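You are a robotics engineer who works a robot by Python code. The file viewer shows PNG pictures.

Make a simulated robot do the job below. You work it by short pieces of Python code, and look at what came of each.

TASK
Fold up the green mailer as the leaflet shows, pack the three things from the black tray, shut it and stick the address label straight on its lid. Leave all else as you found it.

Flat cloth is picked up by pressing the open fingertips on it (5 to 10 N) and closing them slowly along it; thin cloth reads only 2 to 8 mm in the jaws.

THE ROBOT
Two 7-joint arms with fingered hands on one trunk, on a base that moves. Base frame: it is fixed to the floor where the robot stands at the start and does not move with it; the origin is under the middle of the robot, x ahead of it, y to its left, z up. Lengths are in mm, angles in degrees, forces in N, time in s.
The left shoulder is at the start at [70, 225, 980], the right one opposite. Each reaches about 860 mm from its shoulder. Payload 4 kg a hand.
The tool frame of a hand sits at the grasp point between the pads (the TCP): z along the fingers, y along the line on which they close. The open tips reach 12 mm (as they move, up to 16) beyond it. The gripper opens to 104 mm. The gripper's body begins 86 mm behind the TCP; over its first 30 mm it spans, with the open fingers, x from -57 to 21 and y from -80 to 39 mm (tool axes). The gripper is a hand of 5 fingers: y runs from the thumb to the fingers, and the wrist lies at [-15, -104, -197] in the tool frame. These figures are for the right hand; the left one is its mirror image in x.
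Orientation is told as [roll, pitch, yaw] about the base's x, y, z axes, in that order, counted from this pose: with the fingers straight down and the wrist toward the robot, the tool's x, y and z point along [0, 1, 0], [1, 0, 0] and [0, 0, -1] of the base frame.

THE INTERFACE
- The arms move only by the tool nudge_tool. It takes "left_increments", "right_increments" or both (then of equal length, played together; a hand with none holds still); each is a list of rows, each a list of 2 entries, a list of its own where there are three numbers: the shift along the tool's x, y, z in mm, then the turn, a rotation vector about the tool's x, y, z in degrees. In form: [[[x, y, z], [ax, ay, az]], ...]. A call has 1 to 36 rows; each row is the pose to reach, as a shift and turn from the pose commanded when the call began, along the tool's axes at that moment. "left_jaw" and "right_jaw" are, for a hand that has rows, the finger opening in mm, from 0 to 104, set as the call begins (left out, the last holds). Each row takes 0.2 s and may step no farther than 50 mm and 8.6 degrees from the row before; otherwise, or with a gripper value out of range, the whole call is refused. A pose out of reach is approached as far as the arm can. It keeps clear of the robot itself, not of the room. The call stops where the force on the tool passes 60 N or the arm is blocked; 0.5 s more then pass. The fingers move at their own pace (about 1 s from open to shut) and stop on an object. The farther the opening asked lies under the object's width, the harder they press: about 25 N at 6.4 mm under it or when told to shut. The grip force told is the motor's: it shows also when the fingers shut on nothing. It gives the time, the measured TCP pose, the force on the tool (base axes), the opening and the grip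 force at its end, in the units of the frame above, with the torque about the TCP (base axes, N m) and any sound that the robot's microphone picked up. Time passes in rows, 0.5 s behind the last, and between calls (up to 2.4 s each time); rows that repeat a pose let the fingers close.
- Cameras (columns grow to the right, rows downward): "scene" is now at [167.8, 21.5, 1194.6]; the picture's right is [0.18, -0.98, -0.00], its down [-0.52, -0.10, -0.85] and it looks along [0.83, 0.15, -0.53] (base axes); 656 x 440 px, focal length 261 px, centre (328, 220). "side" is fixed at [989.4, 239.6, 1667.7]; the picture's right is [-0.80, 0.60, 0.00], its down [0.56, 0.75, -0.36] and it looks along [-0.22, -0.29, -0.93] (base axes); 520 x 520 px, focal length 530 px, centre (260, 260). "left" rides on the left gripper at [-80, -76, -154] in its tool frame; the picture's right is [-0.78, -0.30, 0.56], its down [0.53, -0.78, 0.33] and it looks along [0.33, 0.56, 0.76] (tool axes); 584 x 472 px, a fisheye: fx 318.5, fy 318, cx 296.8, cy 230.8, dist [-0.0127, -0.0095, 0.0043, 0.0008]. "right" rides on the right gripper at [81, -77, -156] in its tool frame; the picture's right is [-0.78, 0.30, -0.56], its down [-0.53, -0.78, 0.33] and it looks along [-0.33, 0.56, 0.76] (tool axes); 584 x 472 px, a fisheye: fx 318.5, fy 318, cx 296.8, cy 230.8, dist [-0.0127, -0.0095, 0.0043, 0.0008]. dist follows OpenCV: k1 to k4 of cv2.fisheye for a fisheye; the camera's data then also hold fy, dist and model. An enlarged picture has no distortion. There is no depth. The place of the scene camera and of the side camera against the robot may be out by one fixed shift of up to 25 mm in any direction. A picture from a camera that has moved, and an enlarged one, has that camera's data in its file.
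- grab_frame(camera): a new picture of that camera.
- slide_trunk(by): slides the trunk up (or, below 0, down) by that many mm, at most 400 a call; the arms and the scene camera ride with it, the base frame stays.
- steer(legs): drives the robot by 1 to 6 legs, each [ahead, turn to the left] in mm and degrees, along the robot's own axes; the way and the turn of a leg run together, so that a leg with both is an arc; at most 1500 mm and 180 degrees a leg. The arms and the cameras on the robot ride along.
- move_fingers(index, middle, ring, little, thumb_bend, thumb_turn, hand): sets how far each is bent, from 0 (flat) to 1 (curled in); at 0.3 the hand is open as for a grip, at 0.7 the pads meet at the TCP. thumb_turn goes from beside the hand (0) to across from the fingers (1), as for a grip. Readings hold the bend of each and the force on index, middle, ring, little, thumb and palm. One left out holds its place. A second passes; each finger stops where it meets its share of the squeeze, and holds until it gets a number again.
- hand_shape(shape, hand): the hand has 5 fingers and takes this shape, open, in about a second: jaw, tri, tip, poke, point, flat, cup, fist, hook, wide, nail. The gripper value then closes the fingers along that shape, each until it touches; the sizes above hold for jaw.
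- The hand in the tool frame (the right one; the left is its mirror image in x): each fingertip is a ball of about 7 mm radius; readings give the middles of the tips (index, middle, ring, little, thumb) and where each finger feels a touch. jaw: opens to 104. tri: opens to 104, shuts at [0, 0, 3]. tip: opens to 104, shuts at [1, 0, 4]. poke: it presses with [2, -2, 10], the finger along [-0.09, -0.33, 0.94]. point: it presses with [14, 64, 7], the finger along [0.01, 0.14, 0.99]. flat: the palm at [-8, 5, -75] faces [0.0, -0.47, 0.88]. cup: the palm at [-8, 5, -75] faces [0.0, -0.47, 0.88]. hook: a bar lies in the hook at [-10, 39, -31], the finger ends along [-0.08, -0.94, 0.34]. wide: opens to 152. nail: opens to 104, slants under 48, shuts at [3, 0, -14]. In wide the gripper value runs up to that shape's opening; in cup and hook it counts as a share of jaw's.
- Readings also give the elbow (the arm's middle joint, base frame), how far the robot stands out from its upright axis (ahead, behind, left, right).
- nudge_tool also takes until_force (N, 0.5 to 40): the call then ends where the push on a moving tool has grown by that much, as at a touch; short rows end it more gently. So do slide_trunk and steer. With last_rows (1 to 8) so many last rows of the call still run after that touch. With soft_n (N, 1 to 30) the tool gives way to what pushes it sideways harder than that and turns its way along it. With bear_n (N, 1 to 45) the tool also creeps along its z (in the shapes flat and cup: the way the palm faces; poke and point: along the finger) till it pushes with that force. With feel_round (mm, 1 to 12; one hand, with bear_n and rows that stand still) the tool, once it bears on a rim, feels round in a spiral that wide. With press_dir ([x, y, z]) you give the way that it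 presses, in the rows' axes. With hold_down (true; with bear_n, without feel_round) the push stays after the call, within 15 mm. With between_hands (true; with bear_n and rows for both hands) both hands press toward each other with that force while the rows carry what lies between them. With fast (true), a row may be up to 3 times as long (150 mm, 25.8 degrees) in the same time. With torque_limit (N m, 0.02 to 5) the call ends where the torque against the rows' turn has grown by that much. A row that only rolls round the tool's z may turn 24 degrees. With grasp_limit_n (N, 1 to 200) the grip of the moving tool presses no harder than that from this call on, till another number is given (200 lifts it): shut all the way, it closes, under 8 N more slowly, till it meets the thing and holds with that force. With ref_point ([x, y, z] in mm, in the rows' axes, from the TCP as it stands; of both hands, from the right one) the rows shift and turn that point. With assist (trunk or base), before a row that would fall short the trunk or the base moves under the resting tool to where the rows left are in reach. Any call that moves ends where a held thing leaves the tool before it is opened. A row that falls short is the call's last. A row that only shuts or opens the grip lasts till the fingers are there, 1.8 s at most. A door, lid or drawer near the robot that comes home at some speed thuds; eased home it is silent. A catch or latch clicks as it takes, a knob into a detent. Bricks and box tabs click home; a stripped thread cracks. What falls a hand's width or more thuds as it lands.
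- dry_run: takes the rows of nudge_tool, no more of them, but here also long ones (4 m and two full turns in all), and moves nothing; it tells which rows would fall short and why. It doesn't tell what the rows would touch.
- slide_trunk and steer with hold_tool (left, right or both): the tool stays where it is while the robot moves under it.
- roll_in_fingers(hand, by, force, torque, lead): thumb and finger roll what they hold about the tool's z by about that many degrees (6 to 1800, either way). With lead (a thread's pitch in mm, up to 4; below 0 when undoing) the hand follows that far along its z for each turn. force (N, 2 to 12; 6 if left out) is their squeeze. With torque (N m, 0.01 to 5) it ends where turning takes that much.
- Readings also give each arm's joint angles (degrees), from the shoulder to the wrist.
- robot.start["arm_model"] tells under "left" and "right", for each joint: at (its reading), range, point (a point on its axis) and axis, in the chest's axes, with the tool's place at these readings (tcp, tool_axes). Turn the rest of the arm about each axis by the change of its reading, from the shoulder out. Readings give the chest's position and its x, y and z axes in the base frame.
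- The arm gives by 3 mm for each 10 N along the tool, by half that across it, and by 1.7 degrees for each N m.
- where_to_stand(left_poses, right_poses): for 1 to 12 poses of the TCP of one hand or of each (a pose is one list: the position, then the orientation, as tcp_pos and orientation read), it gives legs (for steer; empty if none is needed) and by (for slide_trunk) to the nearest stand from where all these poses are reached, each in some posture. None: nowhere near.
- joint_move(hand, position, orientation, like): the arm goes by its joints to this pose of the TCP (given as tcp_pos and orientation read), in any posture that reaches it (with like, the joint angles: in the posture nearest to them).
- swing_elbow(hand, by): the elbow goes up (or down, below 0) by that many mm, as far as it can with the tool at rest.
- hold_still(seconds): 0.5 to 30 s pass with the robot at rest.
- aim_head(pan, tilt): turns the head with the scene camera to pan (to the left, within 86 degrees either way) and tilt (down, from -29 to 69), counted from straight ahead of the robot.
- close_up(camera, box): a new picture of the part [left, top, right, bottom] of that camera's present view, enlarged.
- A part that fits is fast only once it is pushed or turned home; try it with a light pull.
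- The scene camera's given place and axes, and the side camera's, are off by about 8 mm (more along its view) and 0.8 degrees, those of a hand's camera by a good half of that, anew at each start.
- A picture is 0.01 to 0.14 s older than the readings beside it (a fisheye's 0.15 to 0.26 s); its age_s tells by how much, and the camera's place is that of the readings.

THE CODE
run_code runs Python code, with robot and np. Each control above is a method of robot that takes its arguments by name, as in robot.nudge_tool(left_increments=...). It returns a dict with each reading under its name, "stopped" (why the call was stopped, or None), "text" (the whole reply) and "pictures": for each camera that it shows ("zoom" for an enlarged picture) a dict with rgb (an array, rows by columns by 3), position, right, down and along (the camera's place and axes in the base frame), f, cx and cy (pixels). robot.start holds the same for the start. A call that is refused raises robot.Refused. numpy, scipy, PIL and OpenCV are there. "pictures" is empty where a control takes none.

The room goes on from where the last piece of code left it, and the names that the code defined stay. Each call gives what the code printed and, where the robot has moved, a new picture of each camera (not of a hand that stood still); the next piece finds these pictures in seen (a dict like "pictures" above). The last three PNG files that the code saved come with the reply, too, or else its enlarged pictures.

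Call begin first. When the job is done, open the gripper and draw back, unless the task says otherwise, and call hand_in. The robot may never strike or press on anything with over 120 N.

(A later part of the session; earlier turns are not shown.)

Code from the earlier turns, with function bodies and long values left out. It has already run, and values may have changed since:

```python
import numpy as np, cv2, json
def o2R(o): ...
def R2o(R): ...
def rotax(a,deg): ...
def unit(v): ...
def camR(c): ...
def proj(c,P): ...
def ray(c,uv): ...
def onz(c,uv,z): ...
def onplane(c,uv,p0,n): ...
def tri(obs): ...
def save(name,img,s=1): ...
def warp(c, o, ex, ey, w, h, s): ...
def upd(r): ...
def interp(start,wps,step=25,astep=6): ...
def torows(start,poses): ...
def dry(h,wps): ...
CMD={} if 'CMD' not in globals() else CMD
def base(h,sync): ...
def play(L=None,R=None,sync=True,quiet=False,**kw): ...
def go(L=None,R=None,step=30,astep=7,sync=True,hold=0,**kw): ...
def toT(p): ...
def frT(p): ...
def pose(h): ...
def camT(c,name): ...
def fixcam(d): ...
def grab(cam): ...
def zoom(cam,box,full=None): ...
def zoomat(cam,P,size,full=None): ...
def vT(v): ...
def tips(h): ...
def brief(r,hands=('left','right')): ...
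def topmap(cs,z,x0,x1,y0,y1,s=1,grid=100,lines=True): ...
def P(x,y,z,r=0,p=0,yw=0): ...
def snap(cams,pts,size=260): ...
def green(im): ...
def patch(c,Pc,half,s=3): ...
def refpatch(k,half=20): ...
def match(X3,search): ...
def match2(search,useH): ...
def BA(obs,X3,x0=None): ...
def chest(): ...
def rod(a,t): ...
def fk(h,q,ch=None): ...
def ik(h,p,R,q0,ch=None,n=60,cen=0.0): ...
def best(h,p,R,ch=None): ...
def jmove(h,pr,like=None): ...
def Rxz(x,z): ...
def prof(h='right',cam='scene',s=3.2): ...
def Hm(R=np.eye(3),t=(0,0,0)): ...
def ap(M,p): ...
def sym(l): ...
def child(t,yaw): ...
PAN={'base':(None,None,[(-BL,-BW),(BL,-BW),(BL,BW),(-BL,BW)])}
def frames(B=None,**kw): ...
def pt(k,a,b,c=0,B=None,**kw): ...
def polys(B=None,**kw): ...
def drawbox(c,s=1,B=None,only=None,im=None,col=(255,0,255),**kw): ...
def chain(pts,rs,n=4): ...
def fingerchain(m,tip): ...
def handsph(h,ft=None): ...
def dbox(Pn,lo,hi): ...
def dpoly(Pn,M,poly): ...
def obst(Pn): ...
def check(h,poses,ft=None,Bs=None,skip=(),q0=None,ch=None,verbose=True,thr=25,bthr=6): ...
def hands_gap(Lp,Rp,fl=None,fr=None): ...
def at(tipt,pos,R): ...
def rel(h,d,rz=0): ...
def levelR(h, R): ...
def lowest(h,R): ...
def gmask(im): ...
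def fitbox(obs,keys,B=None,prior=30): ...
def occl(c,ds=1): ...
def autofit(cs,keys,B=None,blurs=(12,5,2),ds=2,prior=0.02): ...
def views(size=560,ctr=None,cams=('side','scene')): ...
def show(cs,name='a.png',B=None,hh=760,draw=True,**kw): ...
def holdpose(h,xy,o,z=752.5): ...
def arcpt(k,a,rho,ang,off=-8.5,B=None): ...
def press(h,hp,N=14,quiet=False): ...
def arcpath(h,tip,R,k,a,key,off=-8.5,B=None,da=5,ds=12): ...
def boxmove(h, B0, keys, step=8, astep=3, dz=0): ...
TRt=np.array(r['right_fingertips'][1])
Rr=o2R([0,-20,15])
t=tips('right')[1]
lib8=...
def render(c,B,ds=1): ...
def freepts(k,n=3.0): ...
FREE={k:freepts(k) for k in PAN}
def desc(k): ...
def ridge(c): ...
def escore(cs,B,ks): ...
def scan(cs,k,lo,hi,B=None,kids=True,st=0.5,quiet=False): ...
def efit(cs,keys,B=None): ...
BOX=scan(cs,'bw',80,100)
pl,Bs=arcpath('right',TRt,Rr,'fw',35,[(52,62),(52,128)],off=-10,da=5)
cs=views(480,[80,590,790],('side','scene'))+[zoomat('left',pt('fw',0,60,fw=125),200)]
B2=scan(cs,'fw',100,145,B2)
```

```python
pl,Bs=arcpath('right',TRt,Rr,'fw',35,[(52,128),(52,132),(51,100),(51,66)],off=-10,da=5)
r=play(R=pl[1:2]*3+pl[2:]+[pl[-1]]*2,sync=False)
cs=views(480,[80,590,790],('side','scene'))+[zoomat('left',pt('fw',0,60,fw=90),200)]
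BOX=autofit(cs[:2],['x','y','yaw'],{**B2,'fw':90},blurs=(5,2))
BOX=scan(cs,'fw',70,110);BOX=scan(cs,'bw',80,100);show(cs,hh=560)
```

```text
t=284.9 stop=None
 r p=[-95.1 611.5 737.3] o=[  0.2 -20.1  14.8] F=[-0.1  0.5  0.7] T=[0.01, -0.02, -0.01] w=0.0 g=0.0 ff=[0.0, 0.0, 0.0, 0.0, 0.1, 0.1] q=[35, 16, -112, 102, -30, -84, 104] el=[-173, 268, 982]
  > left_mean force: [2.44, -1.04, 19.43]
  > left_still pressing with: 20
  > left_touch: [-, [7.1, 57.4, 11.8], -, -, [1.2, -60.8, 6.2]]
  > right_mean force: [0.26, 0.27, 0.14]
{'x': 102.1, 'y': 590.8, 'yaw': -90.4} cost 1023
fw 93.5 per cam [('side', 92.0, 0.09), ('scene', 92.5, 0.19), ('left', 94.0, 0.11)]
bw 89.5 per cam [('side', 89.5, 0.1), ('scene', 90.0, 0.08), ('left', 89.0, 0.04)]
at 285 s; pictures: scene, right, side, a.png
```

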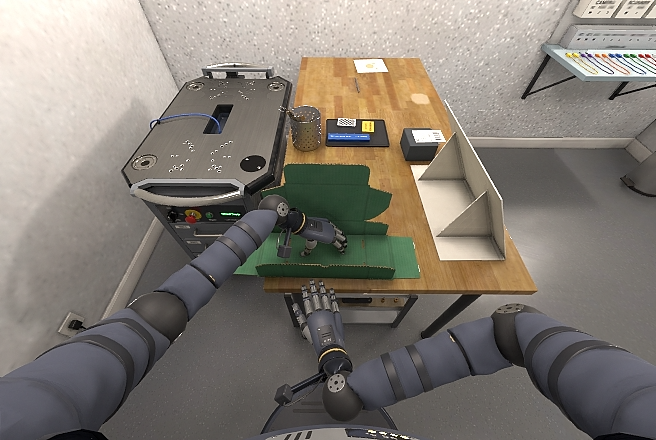

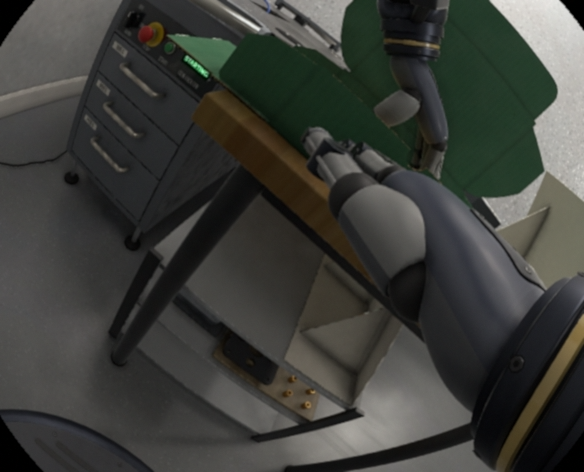

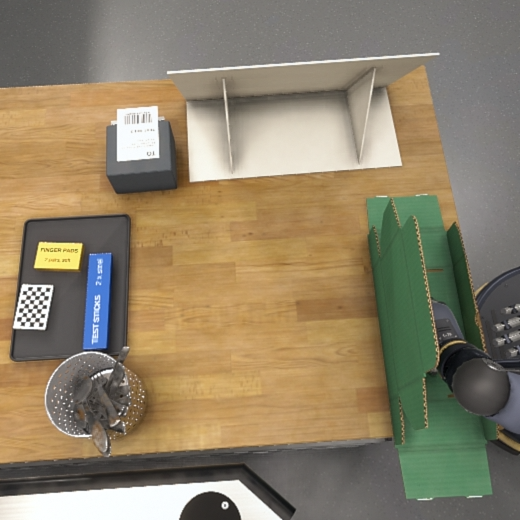

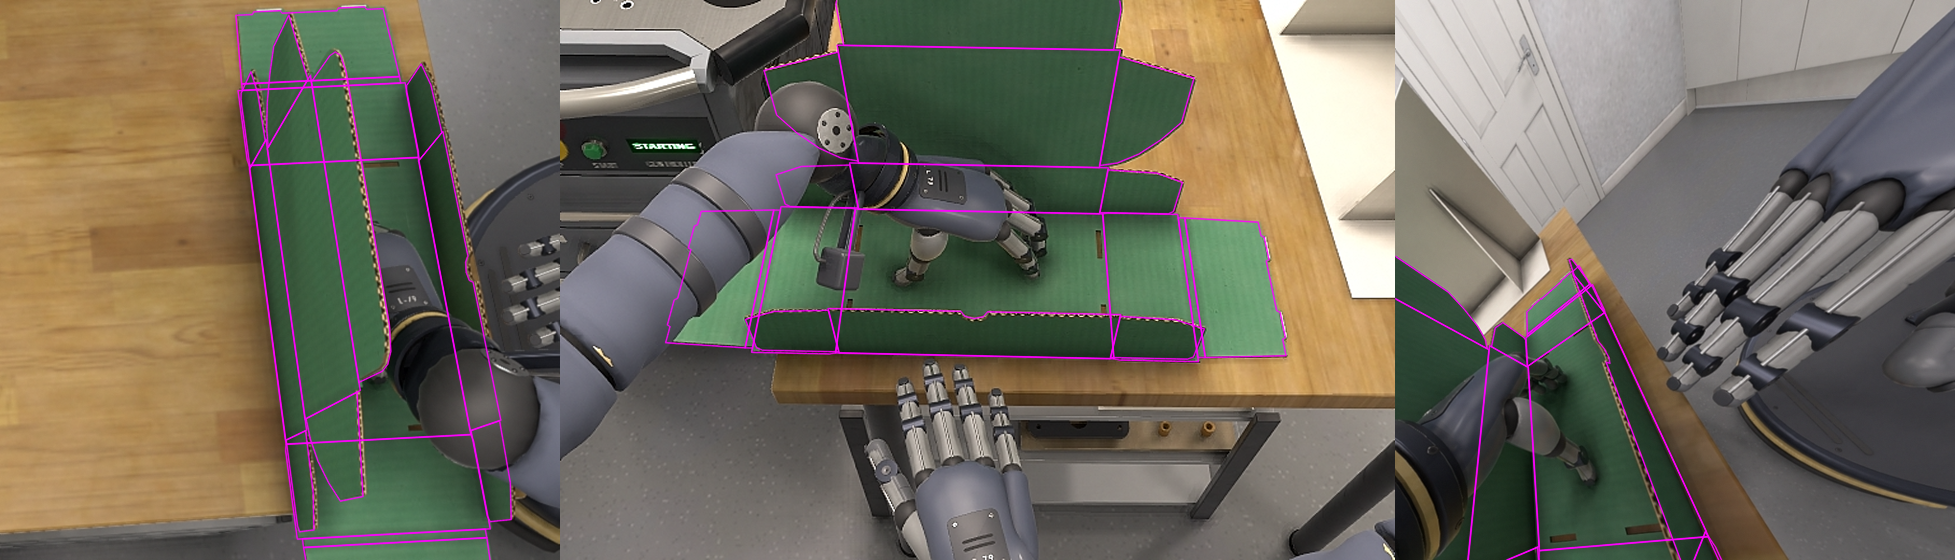

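```python
BOX.update(x=101.3,y=590.9,yaw=-90.4,fw=92.3,bw=89.7)
r=go(R=[rel('right',[-30,-40,60]),P(-70,380,900,0,0,0)],quiet=True)
r=upd(robot.hand_shape(shape='point',hand='right'))
r=upd(robot.hold_still(seconds=0.5));TPR=np.array(r['right_fingertips'][0]);print(r['right_fingertips'])
def earpath(h,tip,R,k,hgt,key,off=-9,B=None,da=6):
    sg=np.sign(np.mean([p[0] for p in PAN[k][2]]))
    return arcpath(h,tip,R,k,sg*hgt,key,off,B,da)
for o in ([0,18,0],[8,18,0],[8,18,-15],[8,15,15]):
    Rr=o2R(o);print(o)
    for k in ('eFP','eBP'):
        pl,Bs=earpath('right',TPR,Rr,k,38,[(60,-10),(58,20),(54,60),(54,134)])
        check('right',pl,Bs=Bs,q0=best('right',*pl[0])[0]);print(hands_gap([pose('left')],pl))
```

```text
[[14.1, 63.1, 0.6], [-10.2, -7.4, -57.0], [-23.9, -9.9, -61.9], [-36.9, -9.3, -67.4], [17.5, 31.0, -27.6]]
[0, 18, 0]
right rows 27 min joint margin 22 at 0 [33, 48, -70, 122, 29, -80, 70] ik err 0.0 at 0
  eFP-index -3@0; eFP-thumb -0@21; fw-thumb 0@26
(32, 26, 'index', 'index')
right rows 27 min joint margin 39 at 25 [53, 29, -81, 95, 40, -76, 69] ik err 0.0 at 25
  dP-index 5@2; dP-palm -1@0; eBP-index -2@26
(19, 26, 'middle', 'index')
[8, 18, 0]
right rows 27 min joint margin 22 at 0 [24, 51, -59, 122, 31, -73, 67] ik err 0.0 at 0
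  eFP-index -3@0; eFP-middle 4@26; eFP-thumb -0@22; fw-middle 4@26; fw-thumb 0@26
(33, 26, 'index', 'index')
right rows 27 min joint margin 44 at 26 [48, 32, -74, 96, 40, -71, 68] ik err 0.0 at 24
  eBP-index 0@26
(19, 26, 'middle', 'index')
[8, 18, -15]
right rows 27 min joint margin 21 at 0 [21, 46, -59, 123, 24, -82, 83] ik err 0.0 at 26
  eFP-index -2@0; eFP-middle 2@25; eFP-ring 4@26; eFP-thumb -0@20; fw-middle -0@26; fw-ring 2@26; fw-thumb 1@26
(33, 26, 'index', 'index')
right rows 27 min joint margin 38 at 25 [48, 29, -76, 97, 35, -77, 86] ik err 0.0 at 24
  eBP-index 1@19
(19, 26, 'middle', 'index')
[8, 15, 15]
right rows 27 min joint margin 24 at 0 [20, 54, -55, 120, 35, -65, 48] ik err 0.0 at 0
  eFP-index -3@0; eFP-thumb -1@25; fw-thumb -2@26
(33, 26, 'index', 'index')
right rows 27 min joint margin 45 at 19 [42, 39, -67, 99, 44, -64, 45] ik err 0.0 at 25
  eBP-index -0@26
(19, 26, 'middle', 'index')
at 289 s; pictures: scene, right, side
```

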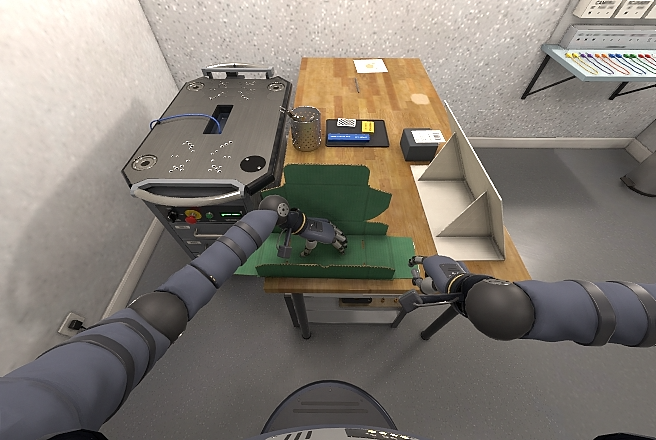

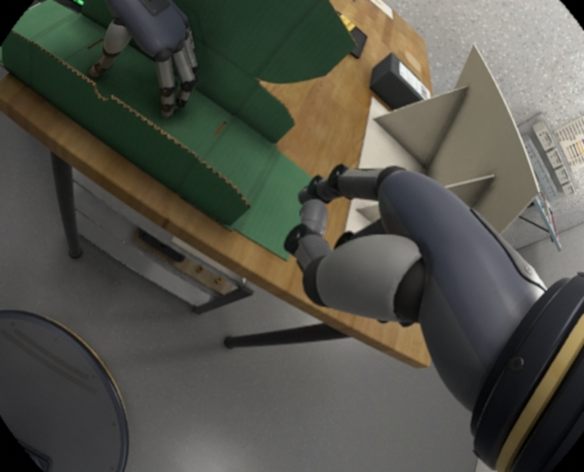

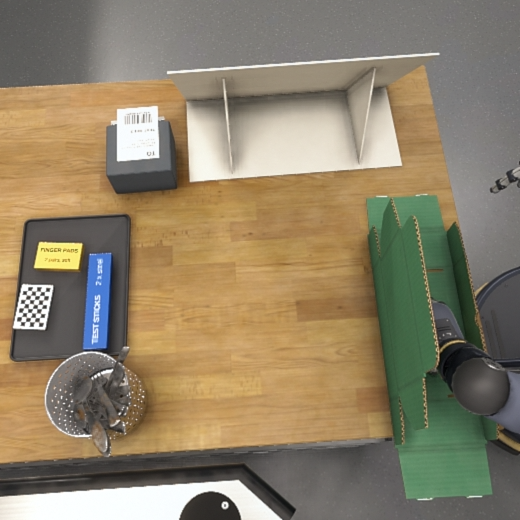

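```python
Rr=o2R([3,20,0])
pl,Bs=earpath('right',TPR,Rr,'eFP',43,[(56,-14),(56,20),(54,60),(54,134)])
ap_=interp(pose('right'),[(pl[0][0]+[-10,-10,70],Rr),pl[0]],20)
check('right',ap_+pl,Bs=[BOX]*len(ap_)+Bs)
r=play(R=ap_,quiet=True)
r=play(R=pl[1:]+[pl[-1]]*3,sync=False)
ctr=[100,470,785]
cs=views(260,ctr,('side','scene','left','right'));B2=scan(cs,'eFP',105,150,{**BOX,'eFP':130});B2=scan(cs,'fw',85,105,B2,kids=False);show(cs,'b.png',B=B2,hh=440)
i0=[i for i,b in enumerate(Bs) if b['eFP']>=70][0]
r=play(R=pl[i0:][::-1]+[(pl[i0][0]+[0,0,20*j],Rr) for j in (1,2,3)],sync=False)
cs=views(260,ctr,('side','scene','left','right'));BOX=scan(cs,'eFP',60,120,{**BOX,'eFP':90});BOX=scan(cs,'fw',85,105,kids=False);show(cs,hh=440)
```

```text
right rows 35 min joint margin 3 at 0 [51, 60, -88, 141, 22, -82, 86] ik err 0.0 at 12
  eFP-index -3@8; eFP-thumb 6@29
t=297.3 stop=None
 r p=[ 12.1 481.2 813.3] o=[ 1.7 20.  -2.7] F=[ -3.7 -12.6  -2. ] T=[-0.27, 0.16, -0.85] w=0.2 g=0.0 ff=[14.9, 0.0, 0.0, 0.1, 0.0, 0.1] q=[60, 34, -93, 106, 43, -74, 84] el=[-106, 176, 1104]
  > left_mean force: [7.77, 3.89, 19.24]
  > left_still pressing with: 20
  > left_touch: [[-5.7, 50.5, 11.3], [9.2, 50.4, 10.8], -, -, [1.4, -58.6, 8.4]]
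  > right_mean force: [-13.07, -10.4, 1.37]
  > right_touch: [[17.9, 72.2, -0.4], -, -, -, -]
eFP 150.0 per cam [('side', 146.0, 0.03), ('scene', 150.0, 0.01), ('left', 147.5, 0.01), ('right', 149.5, 0.01)]
fw 89.5 per cam [('side', 89.5, 0.03), ('scene', 90.0, 0.02), ('left', 100.5, 0.01), ('right', 103.5, 0.01)]
t=300.9 stop=None
 r p=[ 15.4 435.5 874.3] o=[ 2.9 20.1 -0.2] F=[ 0.1 -0.1  0.6] T=[-0.01, 0.01, -0.04] w=95.8 g=0.1 ff=[0.0, 0.0, 0.0, 0.1, 0.0, 0.1] q=[66, 45, -91, 115, 51, -74, 77] el=[-126, 126, 1148]
  > left_still pressing with: 20
  > left_touch: [[-6.2, 50.1, 11.2], [8.6, 53.1, 10.6], -, -, [1.0, -62.0, 6.7]]
eFP 106.5 per cam [('side', 118.0, 0.02), ('scene', 105.5, 0.04), ('left', 105.0, 0.04), ('right', 93.5, 0.04)]
fw 90.0 per cam [('side', 90.0, 0.03), ('scene', 90.0, 0.02), ('left', 102.5, 0.01), ('right', 105.0, 0.01)]
at 301 s; pictures: scene, right, side, b.png, a.png
```

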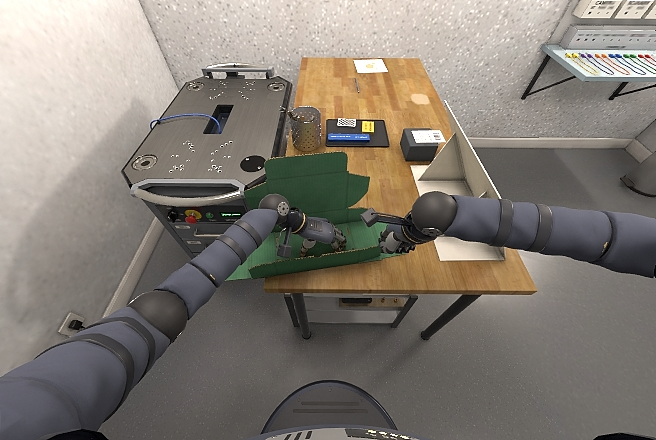

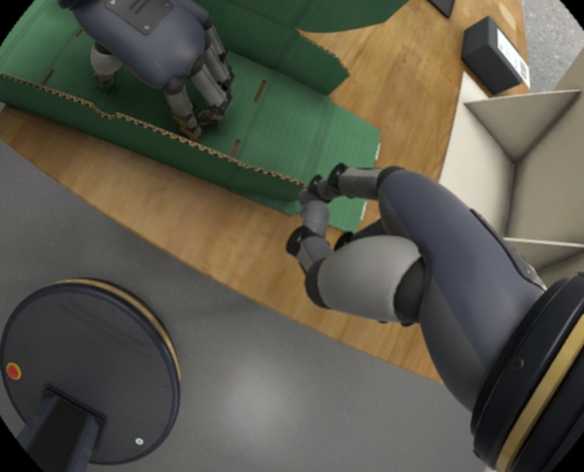

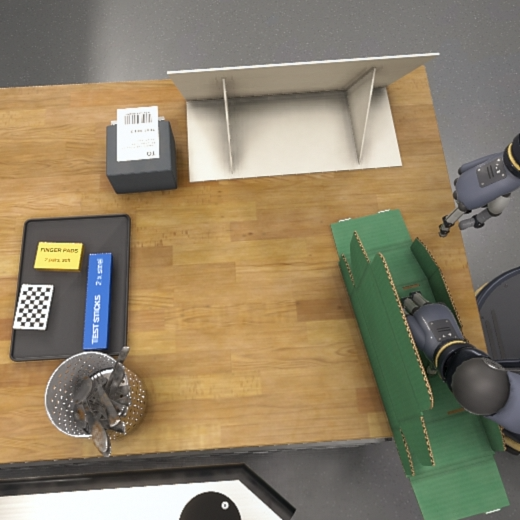

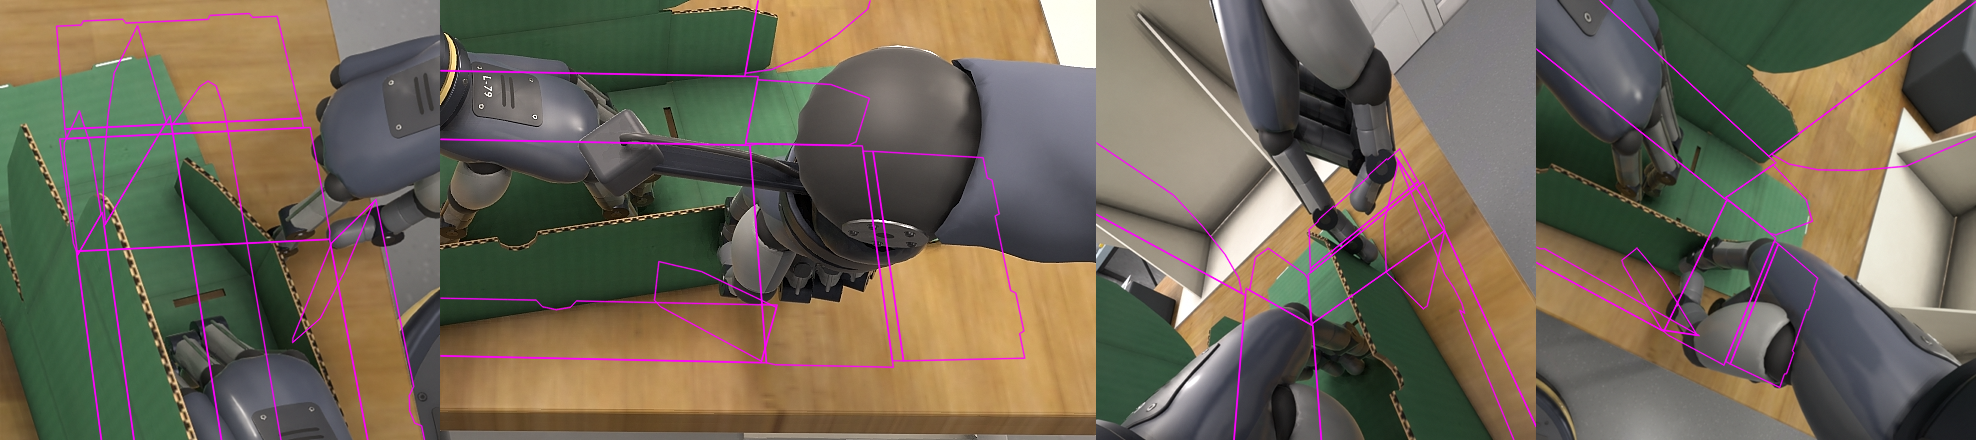

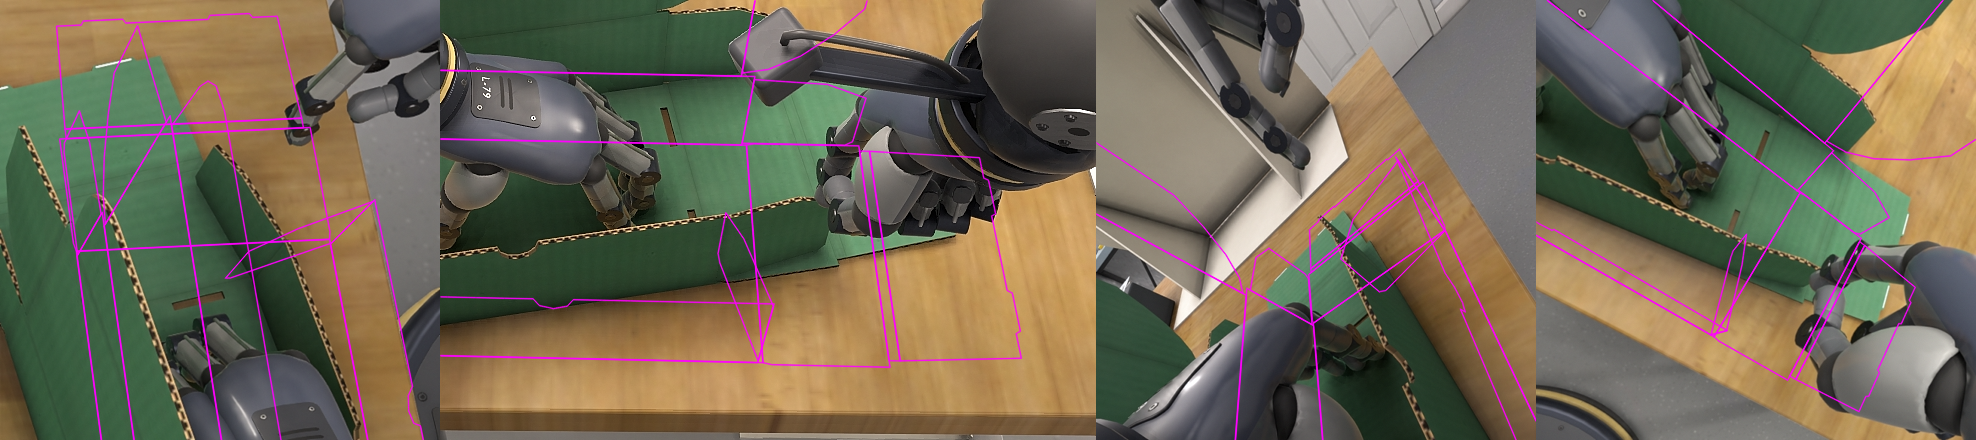

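```python
cs=views(620,[120,600,830],('side','scene'))
BOX=autofit(cs,['x','y','yaw','bw'],{**BOX,'x':125,'y':615,'yaw':-76,'eFP':8,'fw':92})
BOX=scan(cs,'fw',80,105);BOX=scan(cs,'eFP',-10,40);show(cs,hh=600)
q=pt('eFP',-2,45);c2=[zoomat('right',q,120),zoomat('scene',q,120)]
show(c2,'b.png',hh=700,draw=False)
```

```text
{'x': 127.6, 'y': 624.9, 'yaw': -79.3, 'bw': 87.8} cost 492
fw 93.5 per cam [('side', 94.5, 0.06), ('scene', 93.0, 0.14)]
eFP 8.5 per cam [('side', 7.5, 0.09), ('scene', 8.5, 0.09)]
at 301 s; pictures: a.png, b.png
```

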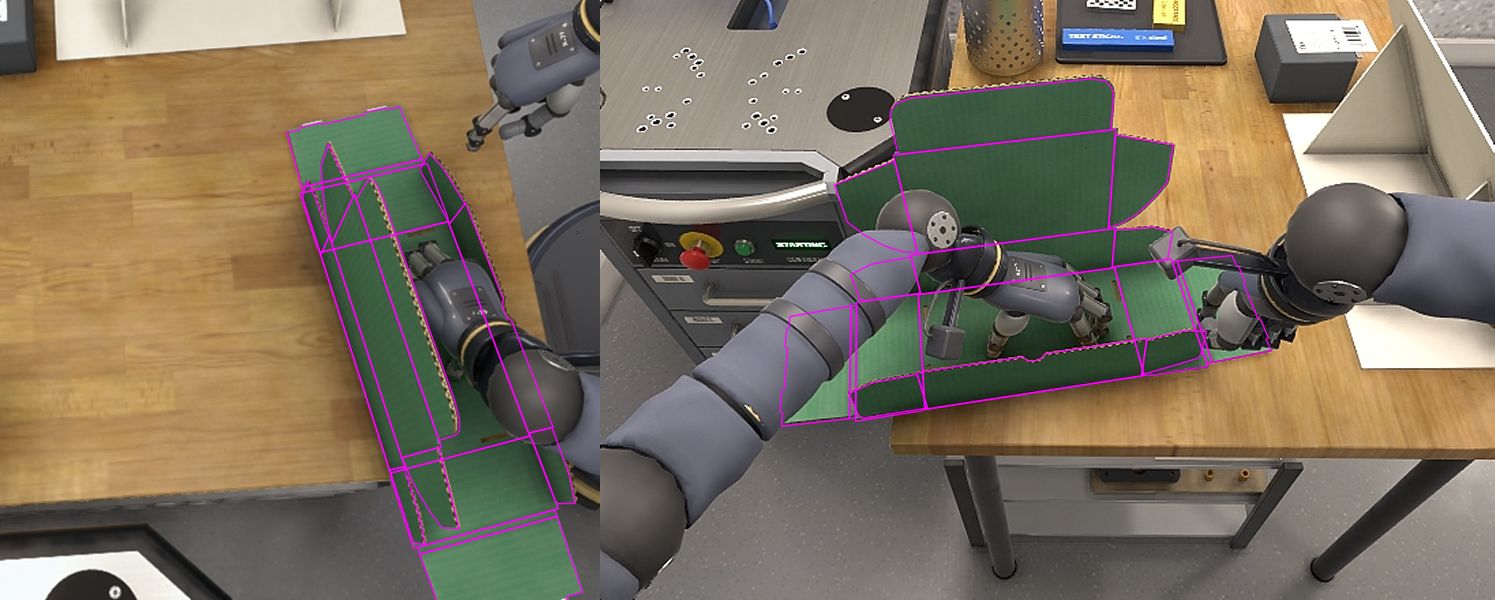

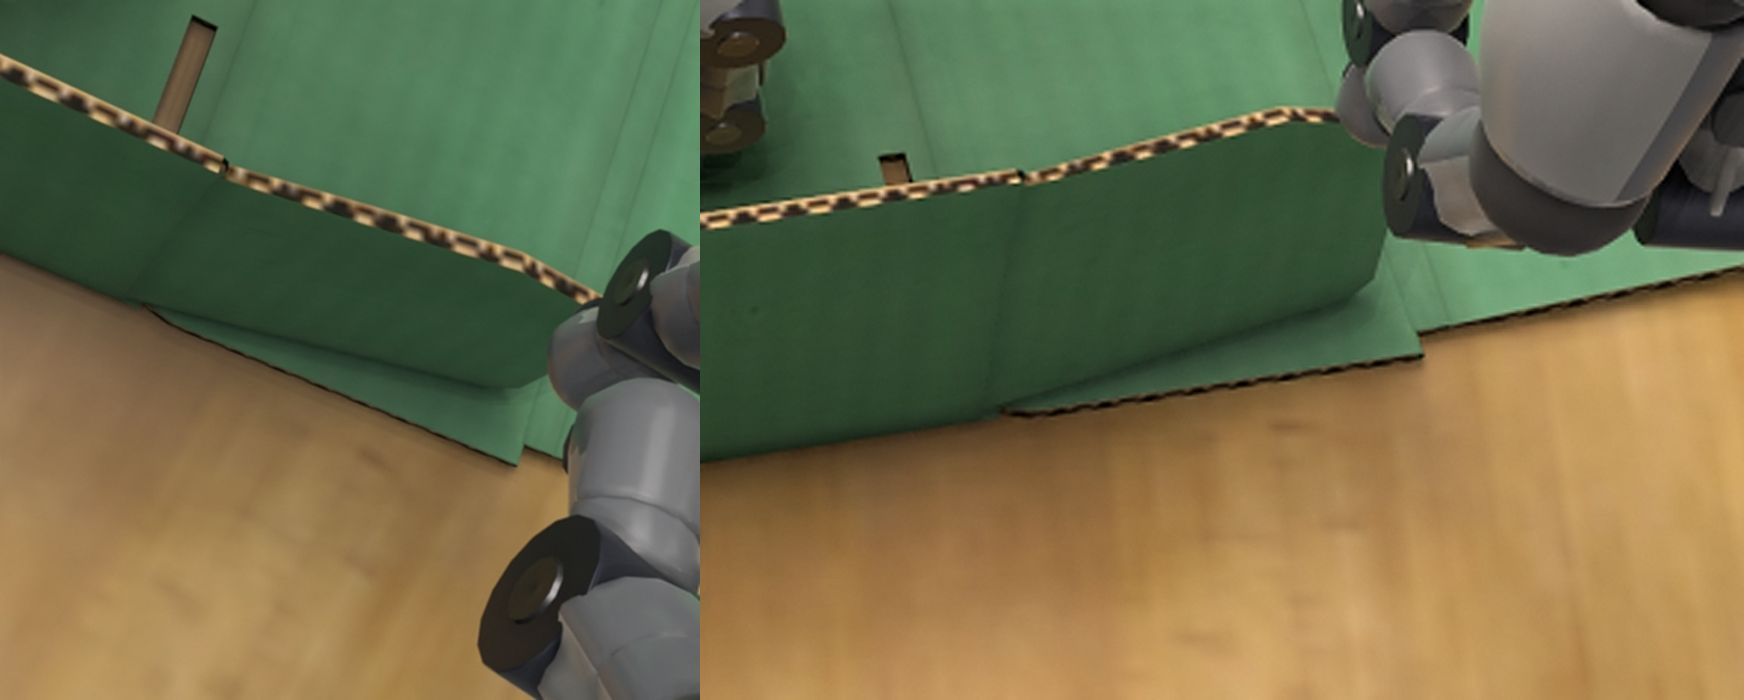

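```python
BOX.update(bw=89.5)
def bp(x,y,z=0,B=None): return ap(frames(B)['base'],[x,y,z])
def tob(p,B=None): return ap(np.linalg.inv(frames(B)['base']),p)
print(tob(tips('left')))
r=go(R=P(-40,400,930,0,15,0),quiet=True)
r=go(L=(pose('left')[0]+[0,0,12],pose('left')[1]),step=6,quiet=True)
def holdb(h,x,y,yaw,roll=0): 
    q=bp(x,y);return holdpose(h,q[:2],[roll,0,BOX['yaw']+90+yaw])
for y in (-46,-50,-54):
    HP=holdb('left',-25,y,-90);o=check('left',[HP],verbose=False,bthr=15);print(y,{k:round(v[0],1) for k,v in o.items() if k[0] in ('fw','bw','lid')})
HP=holdb('left',-25,-44,-90)
r=go(L=(HP[0]+[0,0,6],HP[1]),step=8,quiet=True)
def fwangle(k='fw'):
    cs=views(420,bp(0,0,40),('side','scene'));return scan(cs,k,75,105,kids=False)[k]
fwangle()
```

```text
[[ 71.7 -35.2   7.4]
 [ 73.  -18.7  10.3]
 [ 77.1  -2.6  12.6]
 [ 77.4  12.3  31.5]
 [-38.5 -18.7   8. ]]
-46 {('fw', np.str_('palm')): np.float64(15.0), ('fw', np.str_('index')): np.float64(6.7), ('fw', np.str_('thumb')): np.float64(3.5)}
-50 {('fw', np.str_('palm')): np.float64(13.0), ('fw', np.str_('index')): np.float64(2.7), ('fw', np.str_('thumb')): np.float64(-0.5)}
-54 {('fw', np.str_('palm')): np.float64(11.5), ('fw', np.str_('index')): np.float64(-1.3), ('fw', np.str_('thumb')): np.float64(-4.5)}
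fw 93.0 per cam [('side', 92.5, 0.07), ('scene', 93.0, 0.19)]
at 304 s; pictures: scene, right, left, side, 430_zoom.png, 432_zoom.png
```

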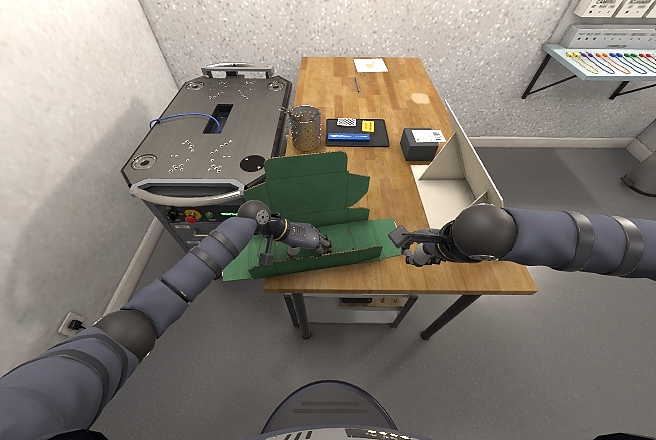

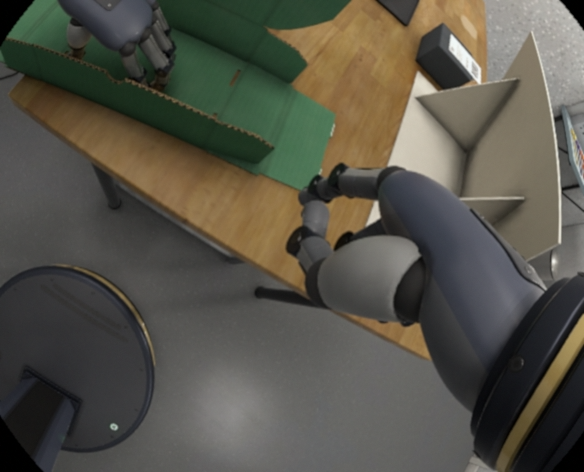

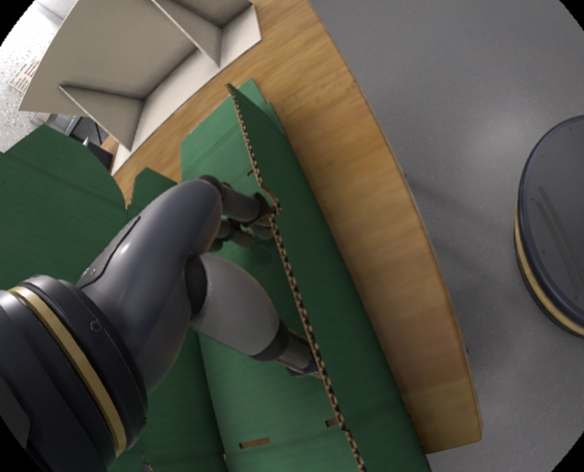

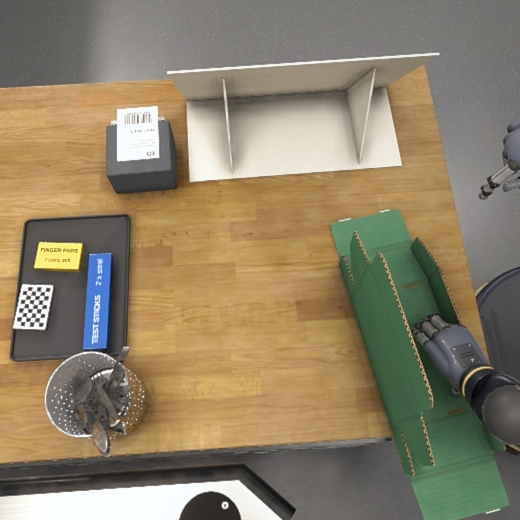

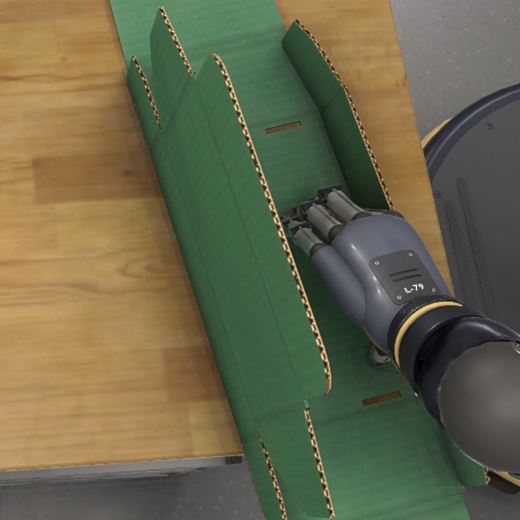

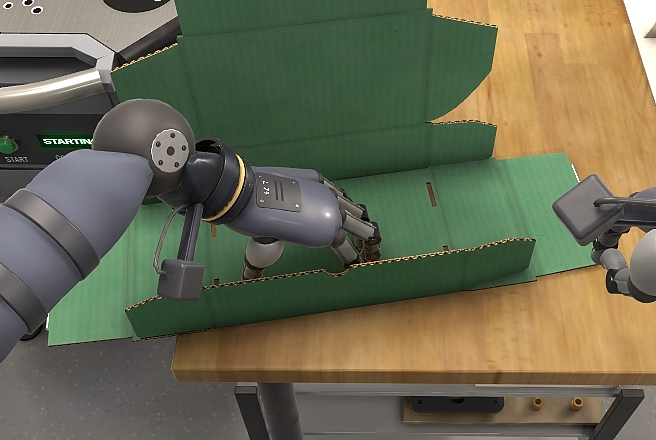

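```python
def bear(h,poses,N,**kw):
    k='L' if h=='left' else 'R'
    return play(**{k:poses},sync=False,bear_n=N,hold_down=True,press_dir=[float(v) for v in CMD[h][1].T@[0,0,-1]],**kw)
def rotabout(pr,P0,axis,deg):
    Rm=rotax(axis,deg+1e-9);return (Rm@(pr[0]-P0)+P0,Rm@pr[1])
def tilt_lvl(hp,deg):
    # load the thumb a bit more
    return rotabout(hp,hp[0],hp[1][:,0],deg)
HP=holdb('left',-22,-52,-90);HP=tilt_lvl(HP,-1.0);print(R2o(HP[1]))
r=go(L=(HP[0]+[0,0,1],HP[1]),step=4,quiet=True)
r=bear('left',[CMD['left']]*6,16)
CMD['left']=(np.r_[CMD['left'][0][:2],pose('left')[0][2]],CMD['left'][1])
ax=frames()['base'][:3,0];P0=CMD['left'][0]+[0,0,-8]
r=bear('left',[rotabout(CMD['left'],P0,ax,d) for d in (2,4,6,6,6,6)],22)
cs=views(560,bp(0,0,60),('side','scene'));BOX=autofit(cs,['x','y','yaw'],BOX,blurs=(5,2));BOX=scan(cs,'fw',75,105,kids=False);show(cs,hh=560)
```

```text
[  0.   -1.7 -79.3]
t=306.9 stop=None
 l p=[ 71.9 635.8 763.8] o=[  0.2  -2.  -79.1] F=[-2.7  2.8 17.8] T=[0.04, -0.04, -0.05] w=96.5 g=0.1 ff=[0.0, 8.5, 0.0, 0.0, 8.6, 0.0] q=[28, 22, -42, 80, 64, -63, -55] el=[-201, 904, 979]
  > left_mean force: [-0.3, 1.87, 13.27]
  > left_still pressing with: 16
  > left_touch: [-, [9.0, 56.0, 12.3], -, -, [0.1, -55.7, 8.2]]
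  > right_mean force: [-0.05, -0.05, -0.02]
t=308.6 stop=None
 l p=[ 71.7 634.6 762.8] o=[  6.3  -1.4 -79.1] F=[-3.3  2.3 22.2] T=[0.31, 0.06, 0.05] w=93.7 g=0.1 ff=[0.0, 8.4, 0.1, 0.1, 13.6, 0.1] q=[25, 23, -43, 85, 59, -59, -53] el=[-214, 910, 974]
  > left_mean force: [-1.11, 4.09, 22.18]
  > left_still pressing with: 22
  > left_touch: [-, [6.4, 57.9, 12.4], -, -, [-0.8, -59.5, 7.6]]
  > right_mean force: [0.16, 0.14, 0.21]
{'x': 126.9, 'y': 624.5, 'yaw': -79.5} cost 1046
fw 85.0 per cam [('side', 85.0, 0.04), ('scene', 84.5, 0.13)]
at 309 s; pictures: scene, left, side, a.png
```

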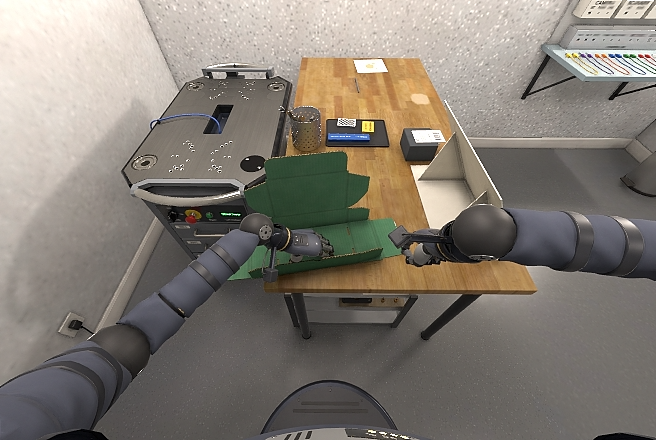

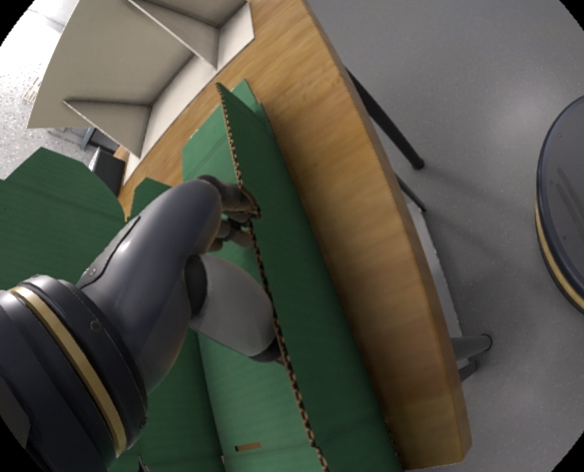

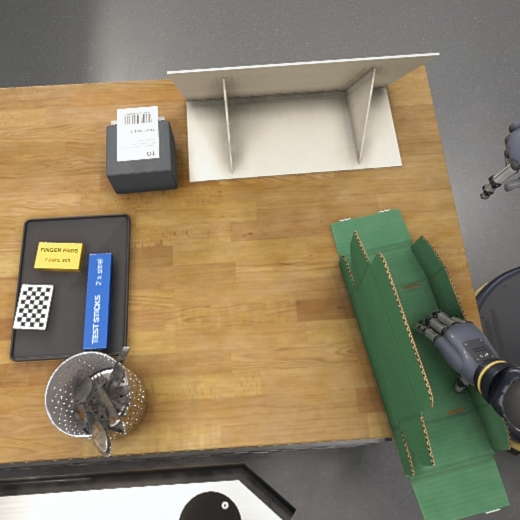

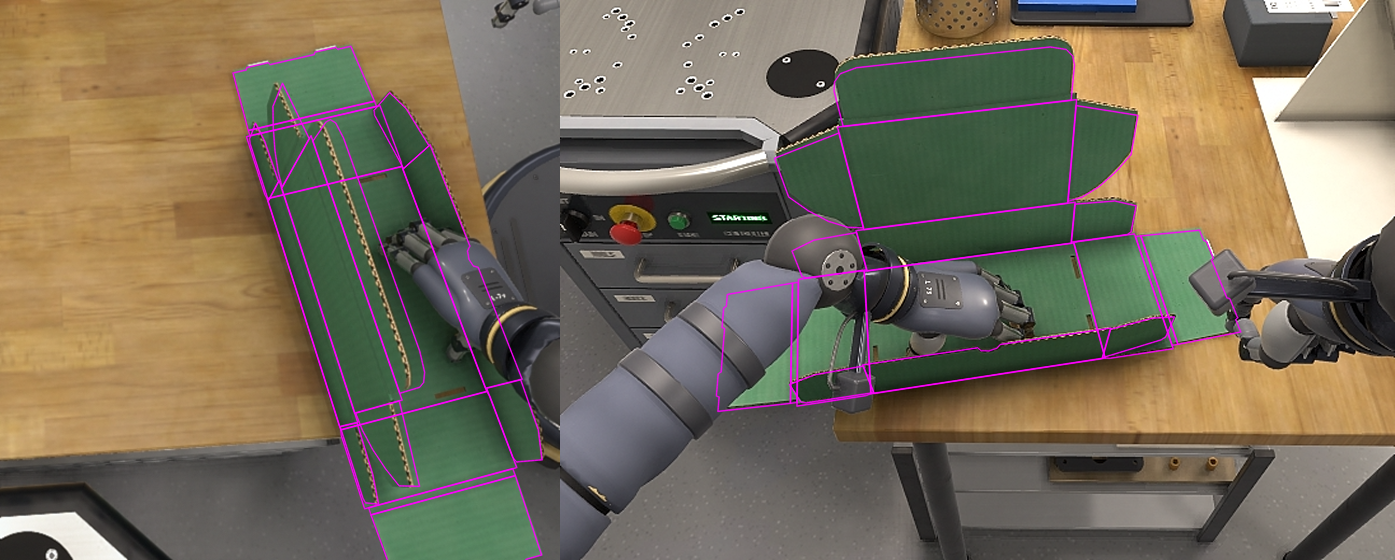

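```python
BOX=scan(cs,'bw',80,100)
Rr=o2R([3,20,10])
pl,Bs=earpath('right',TPR,Rr,'eFP',38,[(56,-8),(56,20),(55,60)])
ap_=interp(pose('right'),[(pl[0][0]+[-10,-10,70],Rr),pl[0]],20)
check('right',ap_+pl,Bs=[BOX]*len(ap_)+Bs)
r=play(R=ap_,quiet=True)
r=play(R=pl[1:]+[pl[-1]]*3,sync=False,until_force=4.5)
ctr=bp(118,0,35)
cs=views(260,ctr,('side','scene','left','right'));B2=scan(cs,'eFP',10,80,{**BOX,'eFP':60});show(cs,B=B2,hh=440)
```

```text
bw 87.5 per cam [('side', 87.5, 0.12), ('scene', 87.0, 0.13)]
right rows 21 min joint margin 13 at 0 [66, 55, -88, 131, 48, -79, 77] ik err 0.0 at 12
  eFP-index -7@8
t=315.2 stop=None
 r p=[ 66.2 447.2 813.9] o=[ 2.6 20.3  9.8] F=[-1.3 -1.2 -0.3] T=[0.03, -0.01, -0.01] w=95.8 g=0.1 ff=[0.6, 0.0, 0.0, 0.1, 0.0, 0.0] q=[64, 37, -93, 97, 53, -63, 60] el=[-103, 161, 1123]
  > left_mean force: [-0.63, 2.99, 21.6]
  > left_still pressing with: 22
  > left_touch: [[-7.2, 52.7, 9.7], [7.0, 56.4, 11.9], -, -, [-3.0, -63.1, 8.0]]
  > right_mean force: [-0.23, -0.52, -0.05]
  > right_touch: [[20.8, 62.9, -21.4], -, -, -, -]
eFP 61.5 per cam [('side', 61.0, 0.07), ('scene', 62.0, 0.1), ('left', 64.0, 0.06), ('right', 53.0, 0.06)]
at 315 s; pictures: scene, right, side, a.png
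```

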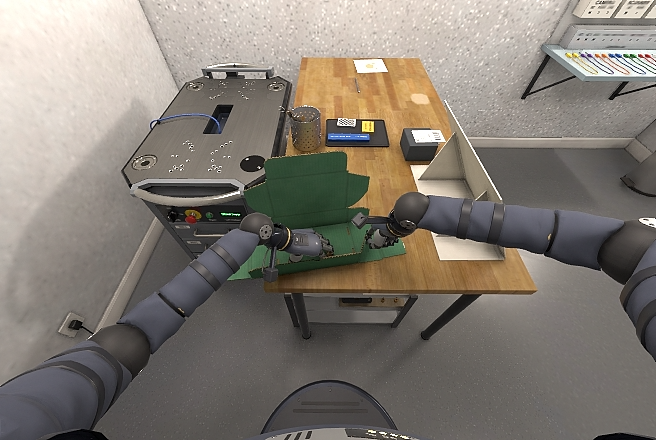

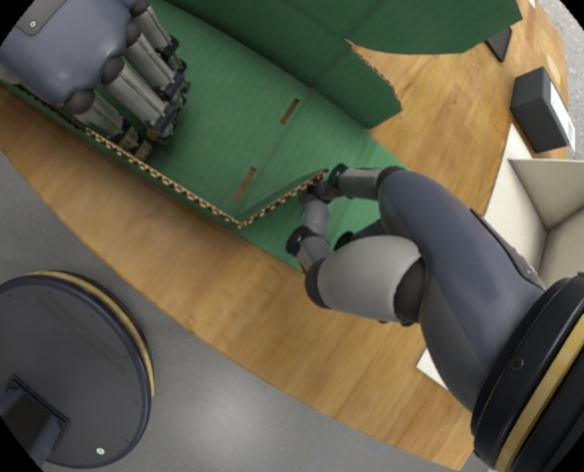

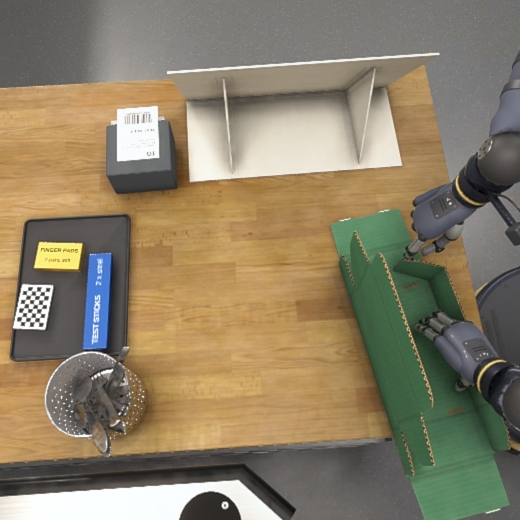

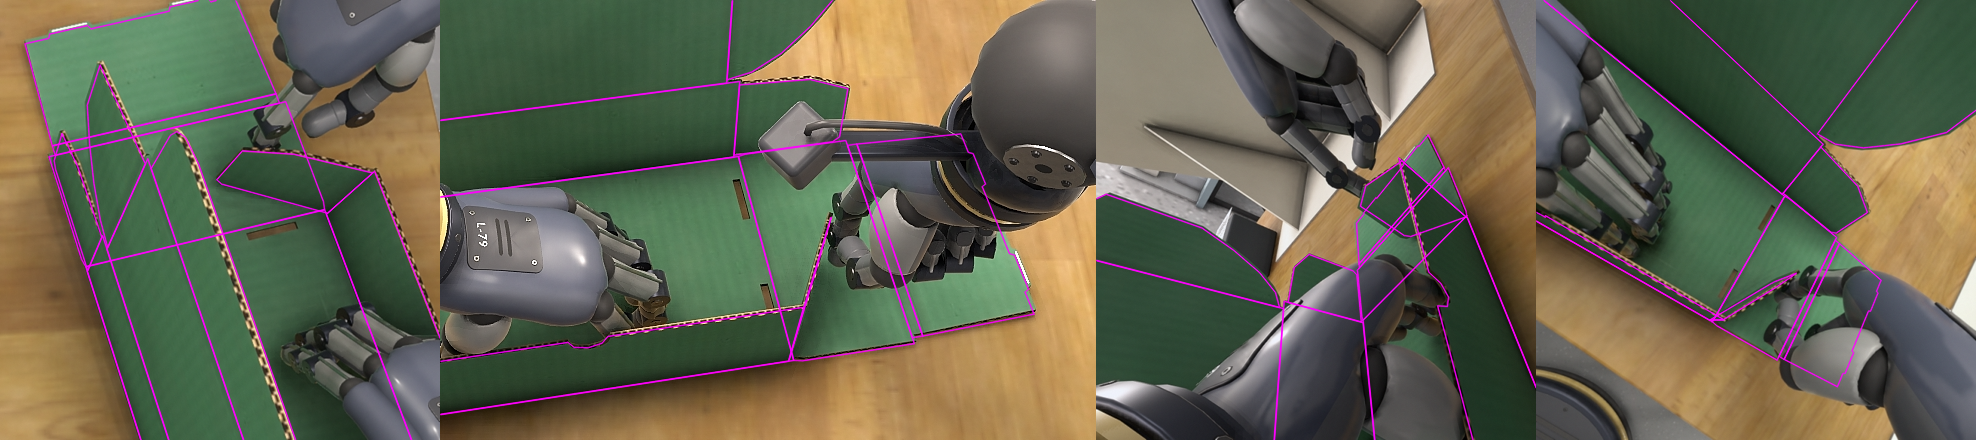

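```python
pl,Bs=earpath('right',TPR,Rr,'eFP',45,[(54,64),(54,133)])
check('right',pl,Bs=Bs);print(hands_gap([pose('left')],pl))
r=play(R=interp(CMD['right'],[pl[0]],5)+pl[1:]+[pl[-1]]*3,sync=False,until_force=4.5)
cs=views(260,ctr,('side','scene','left','right'));B2=scan(cs,'eFP',100,150,{**BOX,'eFP':130});show(cs,'b.png',B=B2,hh=440)
r=play(R=pl[1:][::-1]+[(pl[1][0]+[0,0,20*j],Rr) for j in (1,2,3)],sync=False,quiet=True)
cs=views(260,ctr,('side','scene','left','right'));BOX=scan(cs,'eFP',60,120,{**BOX,'eFP':90});show(cs,hh=440)
```

```text
right rows 13 min joint margin 41 at 12 [55, 29, -81, 96, 45, -74, 61] ik err 0.0 at 12
  eFP-index -0@0
(33, 12, 'little', 'index')
t=319.4 stop=None
 r p=[ 56.2 512.2 821.9] o=[ 2.5 20.3  9.6] F=[ 1.4 -1.6 -0.6] T=[-0.0, 0.02, -0.05] w=0.0 g=0.0 ff=[1.0, 0.0, 0.0, 0.1, 0.1, 0.0] q=[64, 28, -93, 96, 50, -68, 67] el=[-84, 207, 1116]
  > left_mean force: [-0.79, 2.6, 21.66]
  > left_still pressing with: 22
  > left_touch: [[-7.2, 53.5, 9.9], [7.1, 56.6, 11.5], -, -, [-1.9, -60.1, 8.6]]
  > right_mean force: [-0.51, -1.23, 0.13]
  > right_touch: [[17.9, 59.0, 1.6], -, -, -, -]
eFP 133.0 per cam [('side', 133.0, 0.03), ('scene', 132.5, 0.09), ('left', 126.5, 0.05), ('right', 132.5, 0.03)]
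eFP 90.5 per cam [('side', 90.5, 0.14), ('scene', 91.0, 0.16), ('left', 80.5, 0.06), ('right', 88.0, 0.13)]
at 323 s; pictures: scene, right, side, b.png, a.png
```

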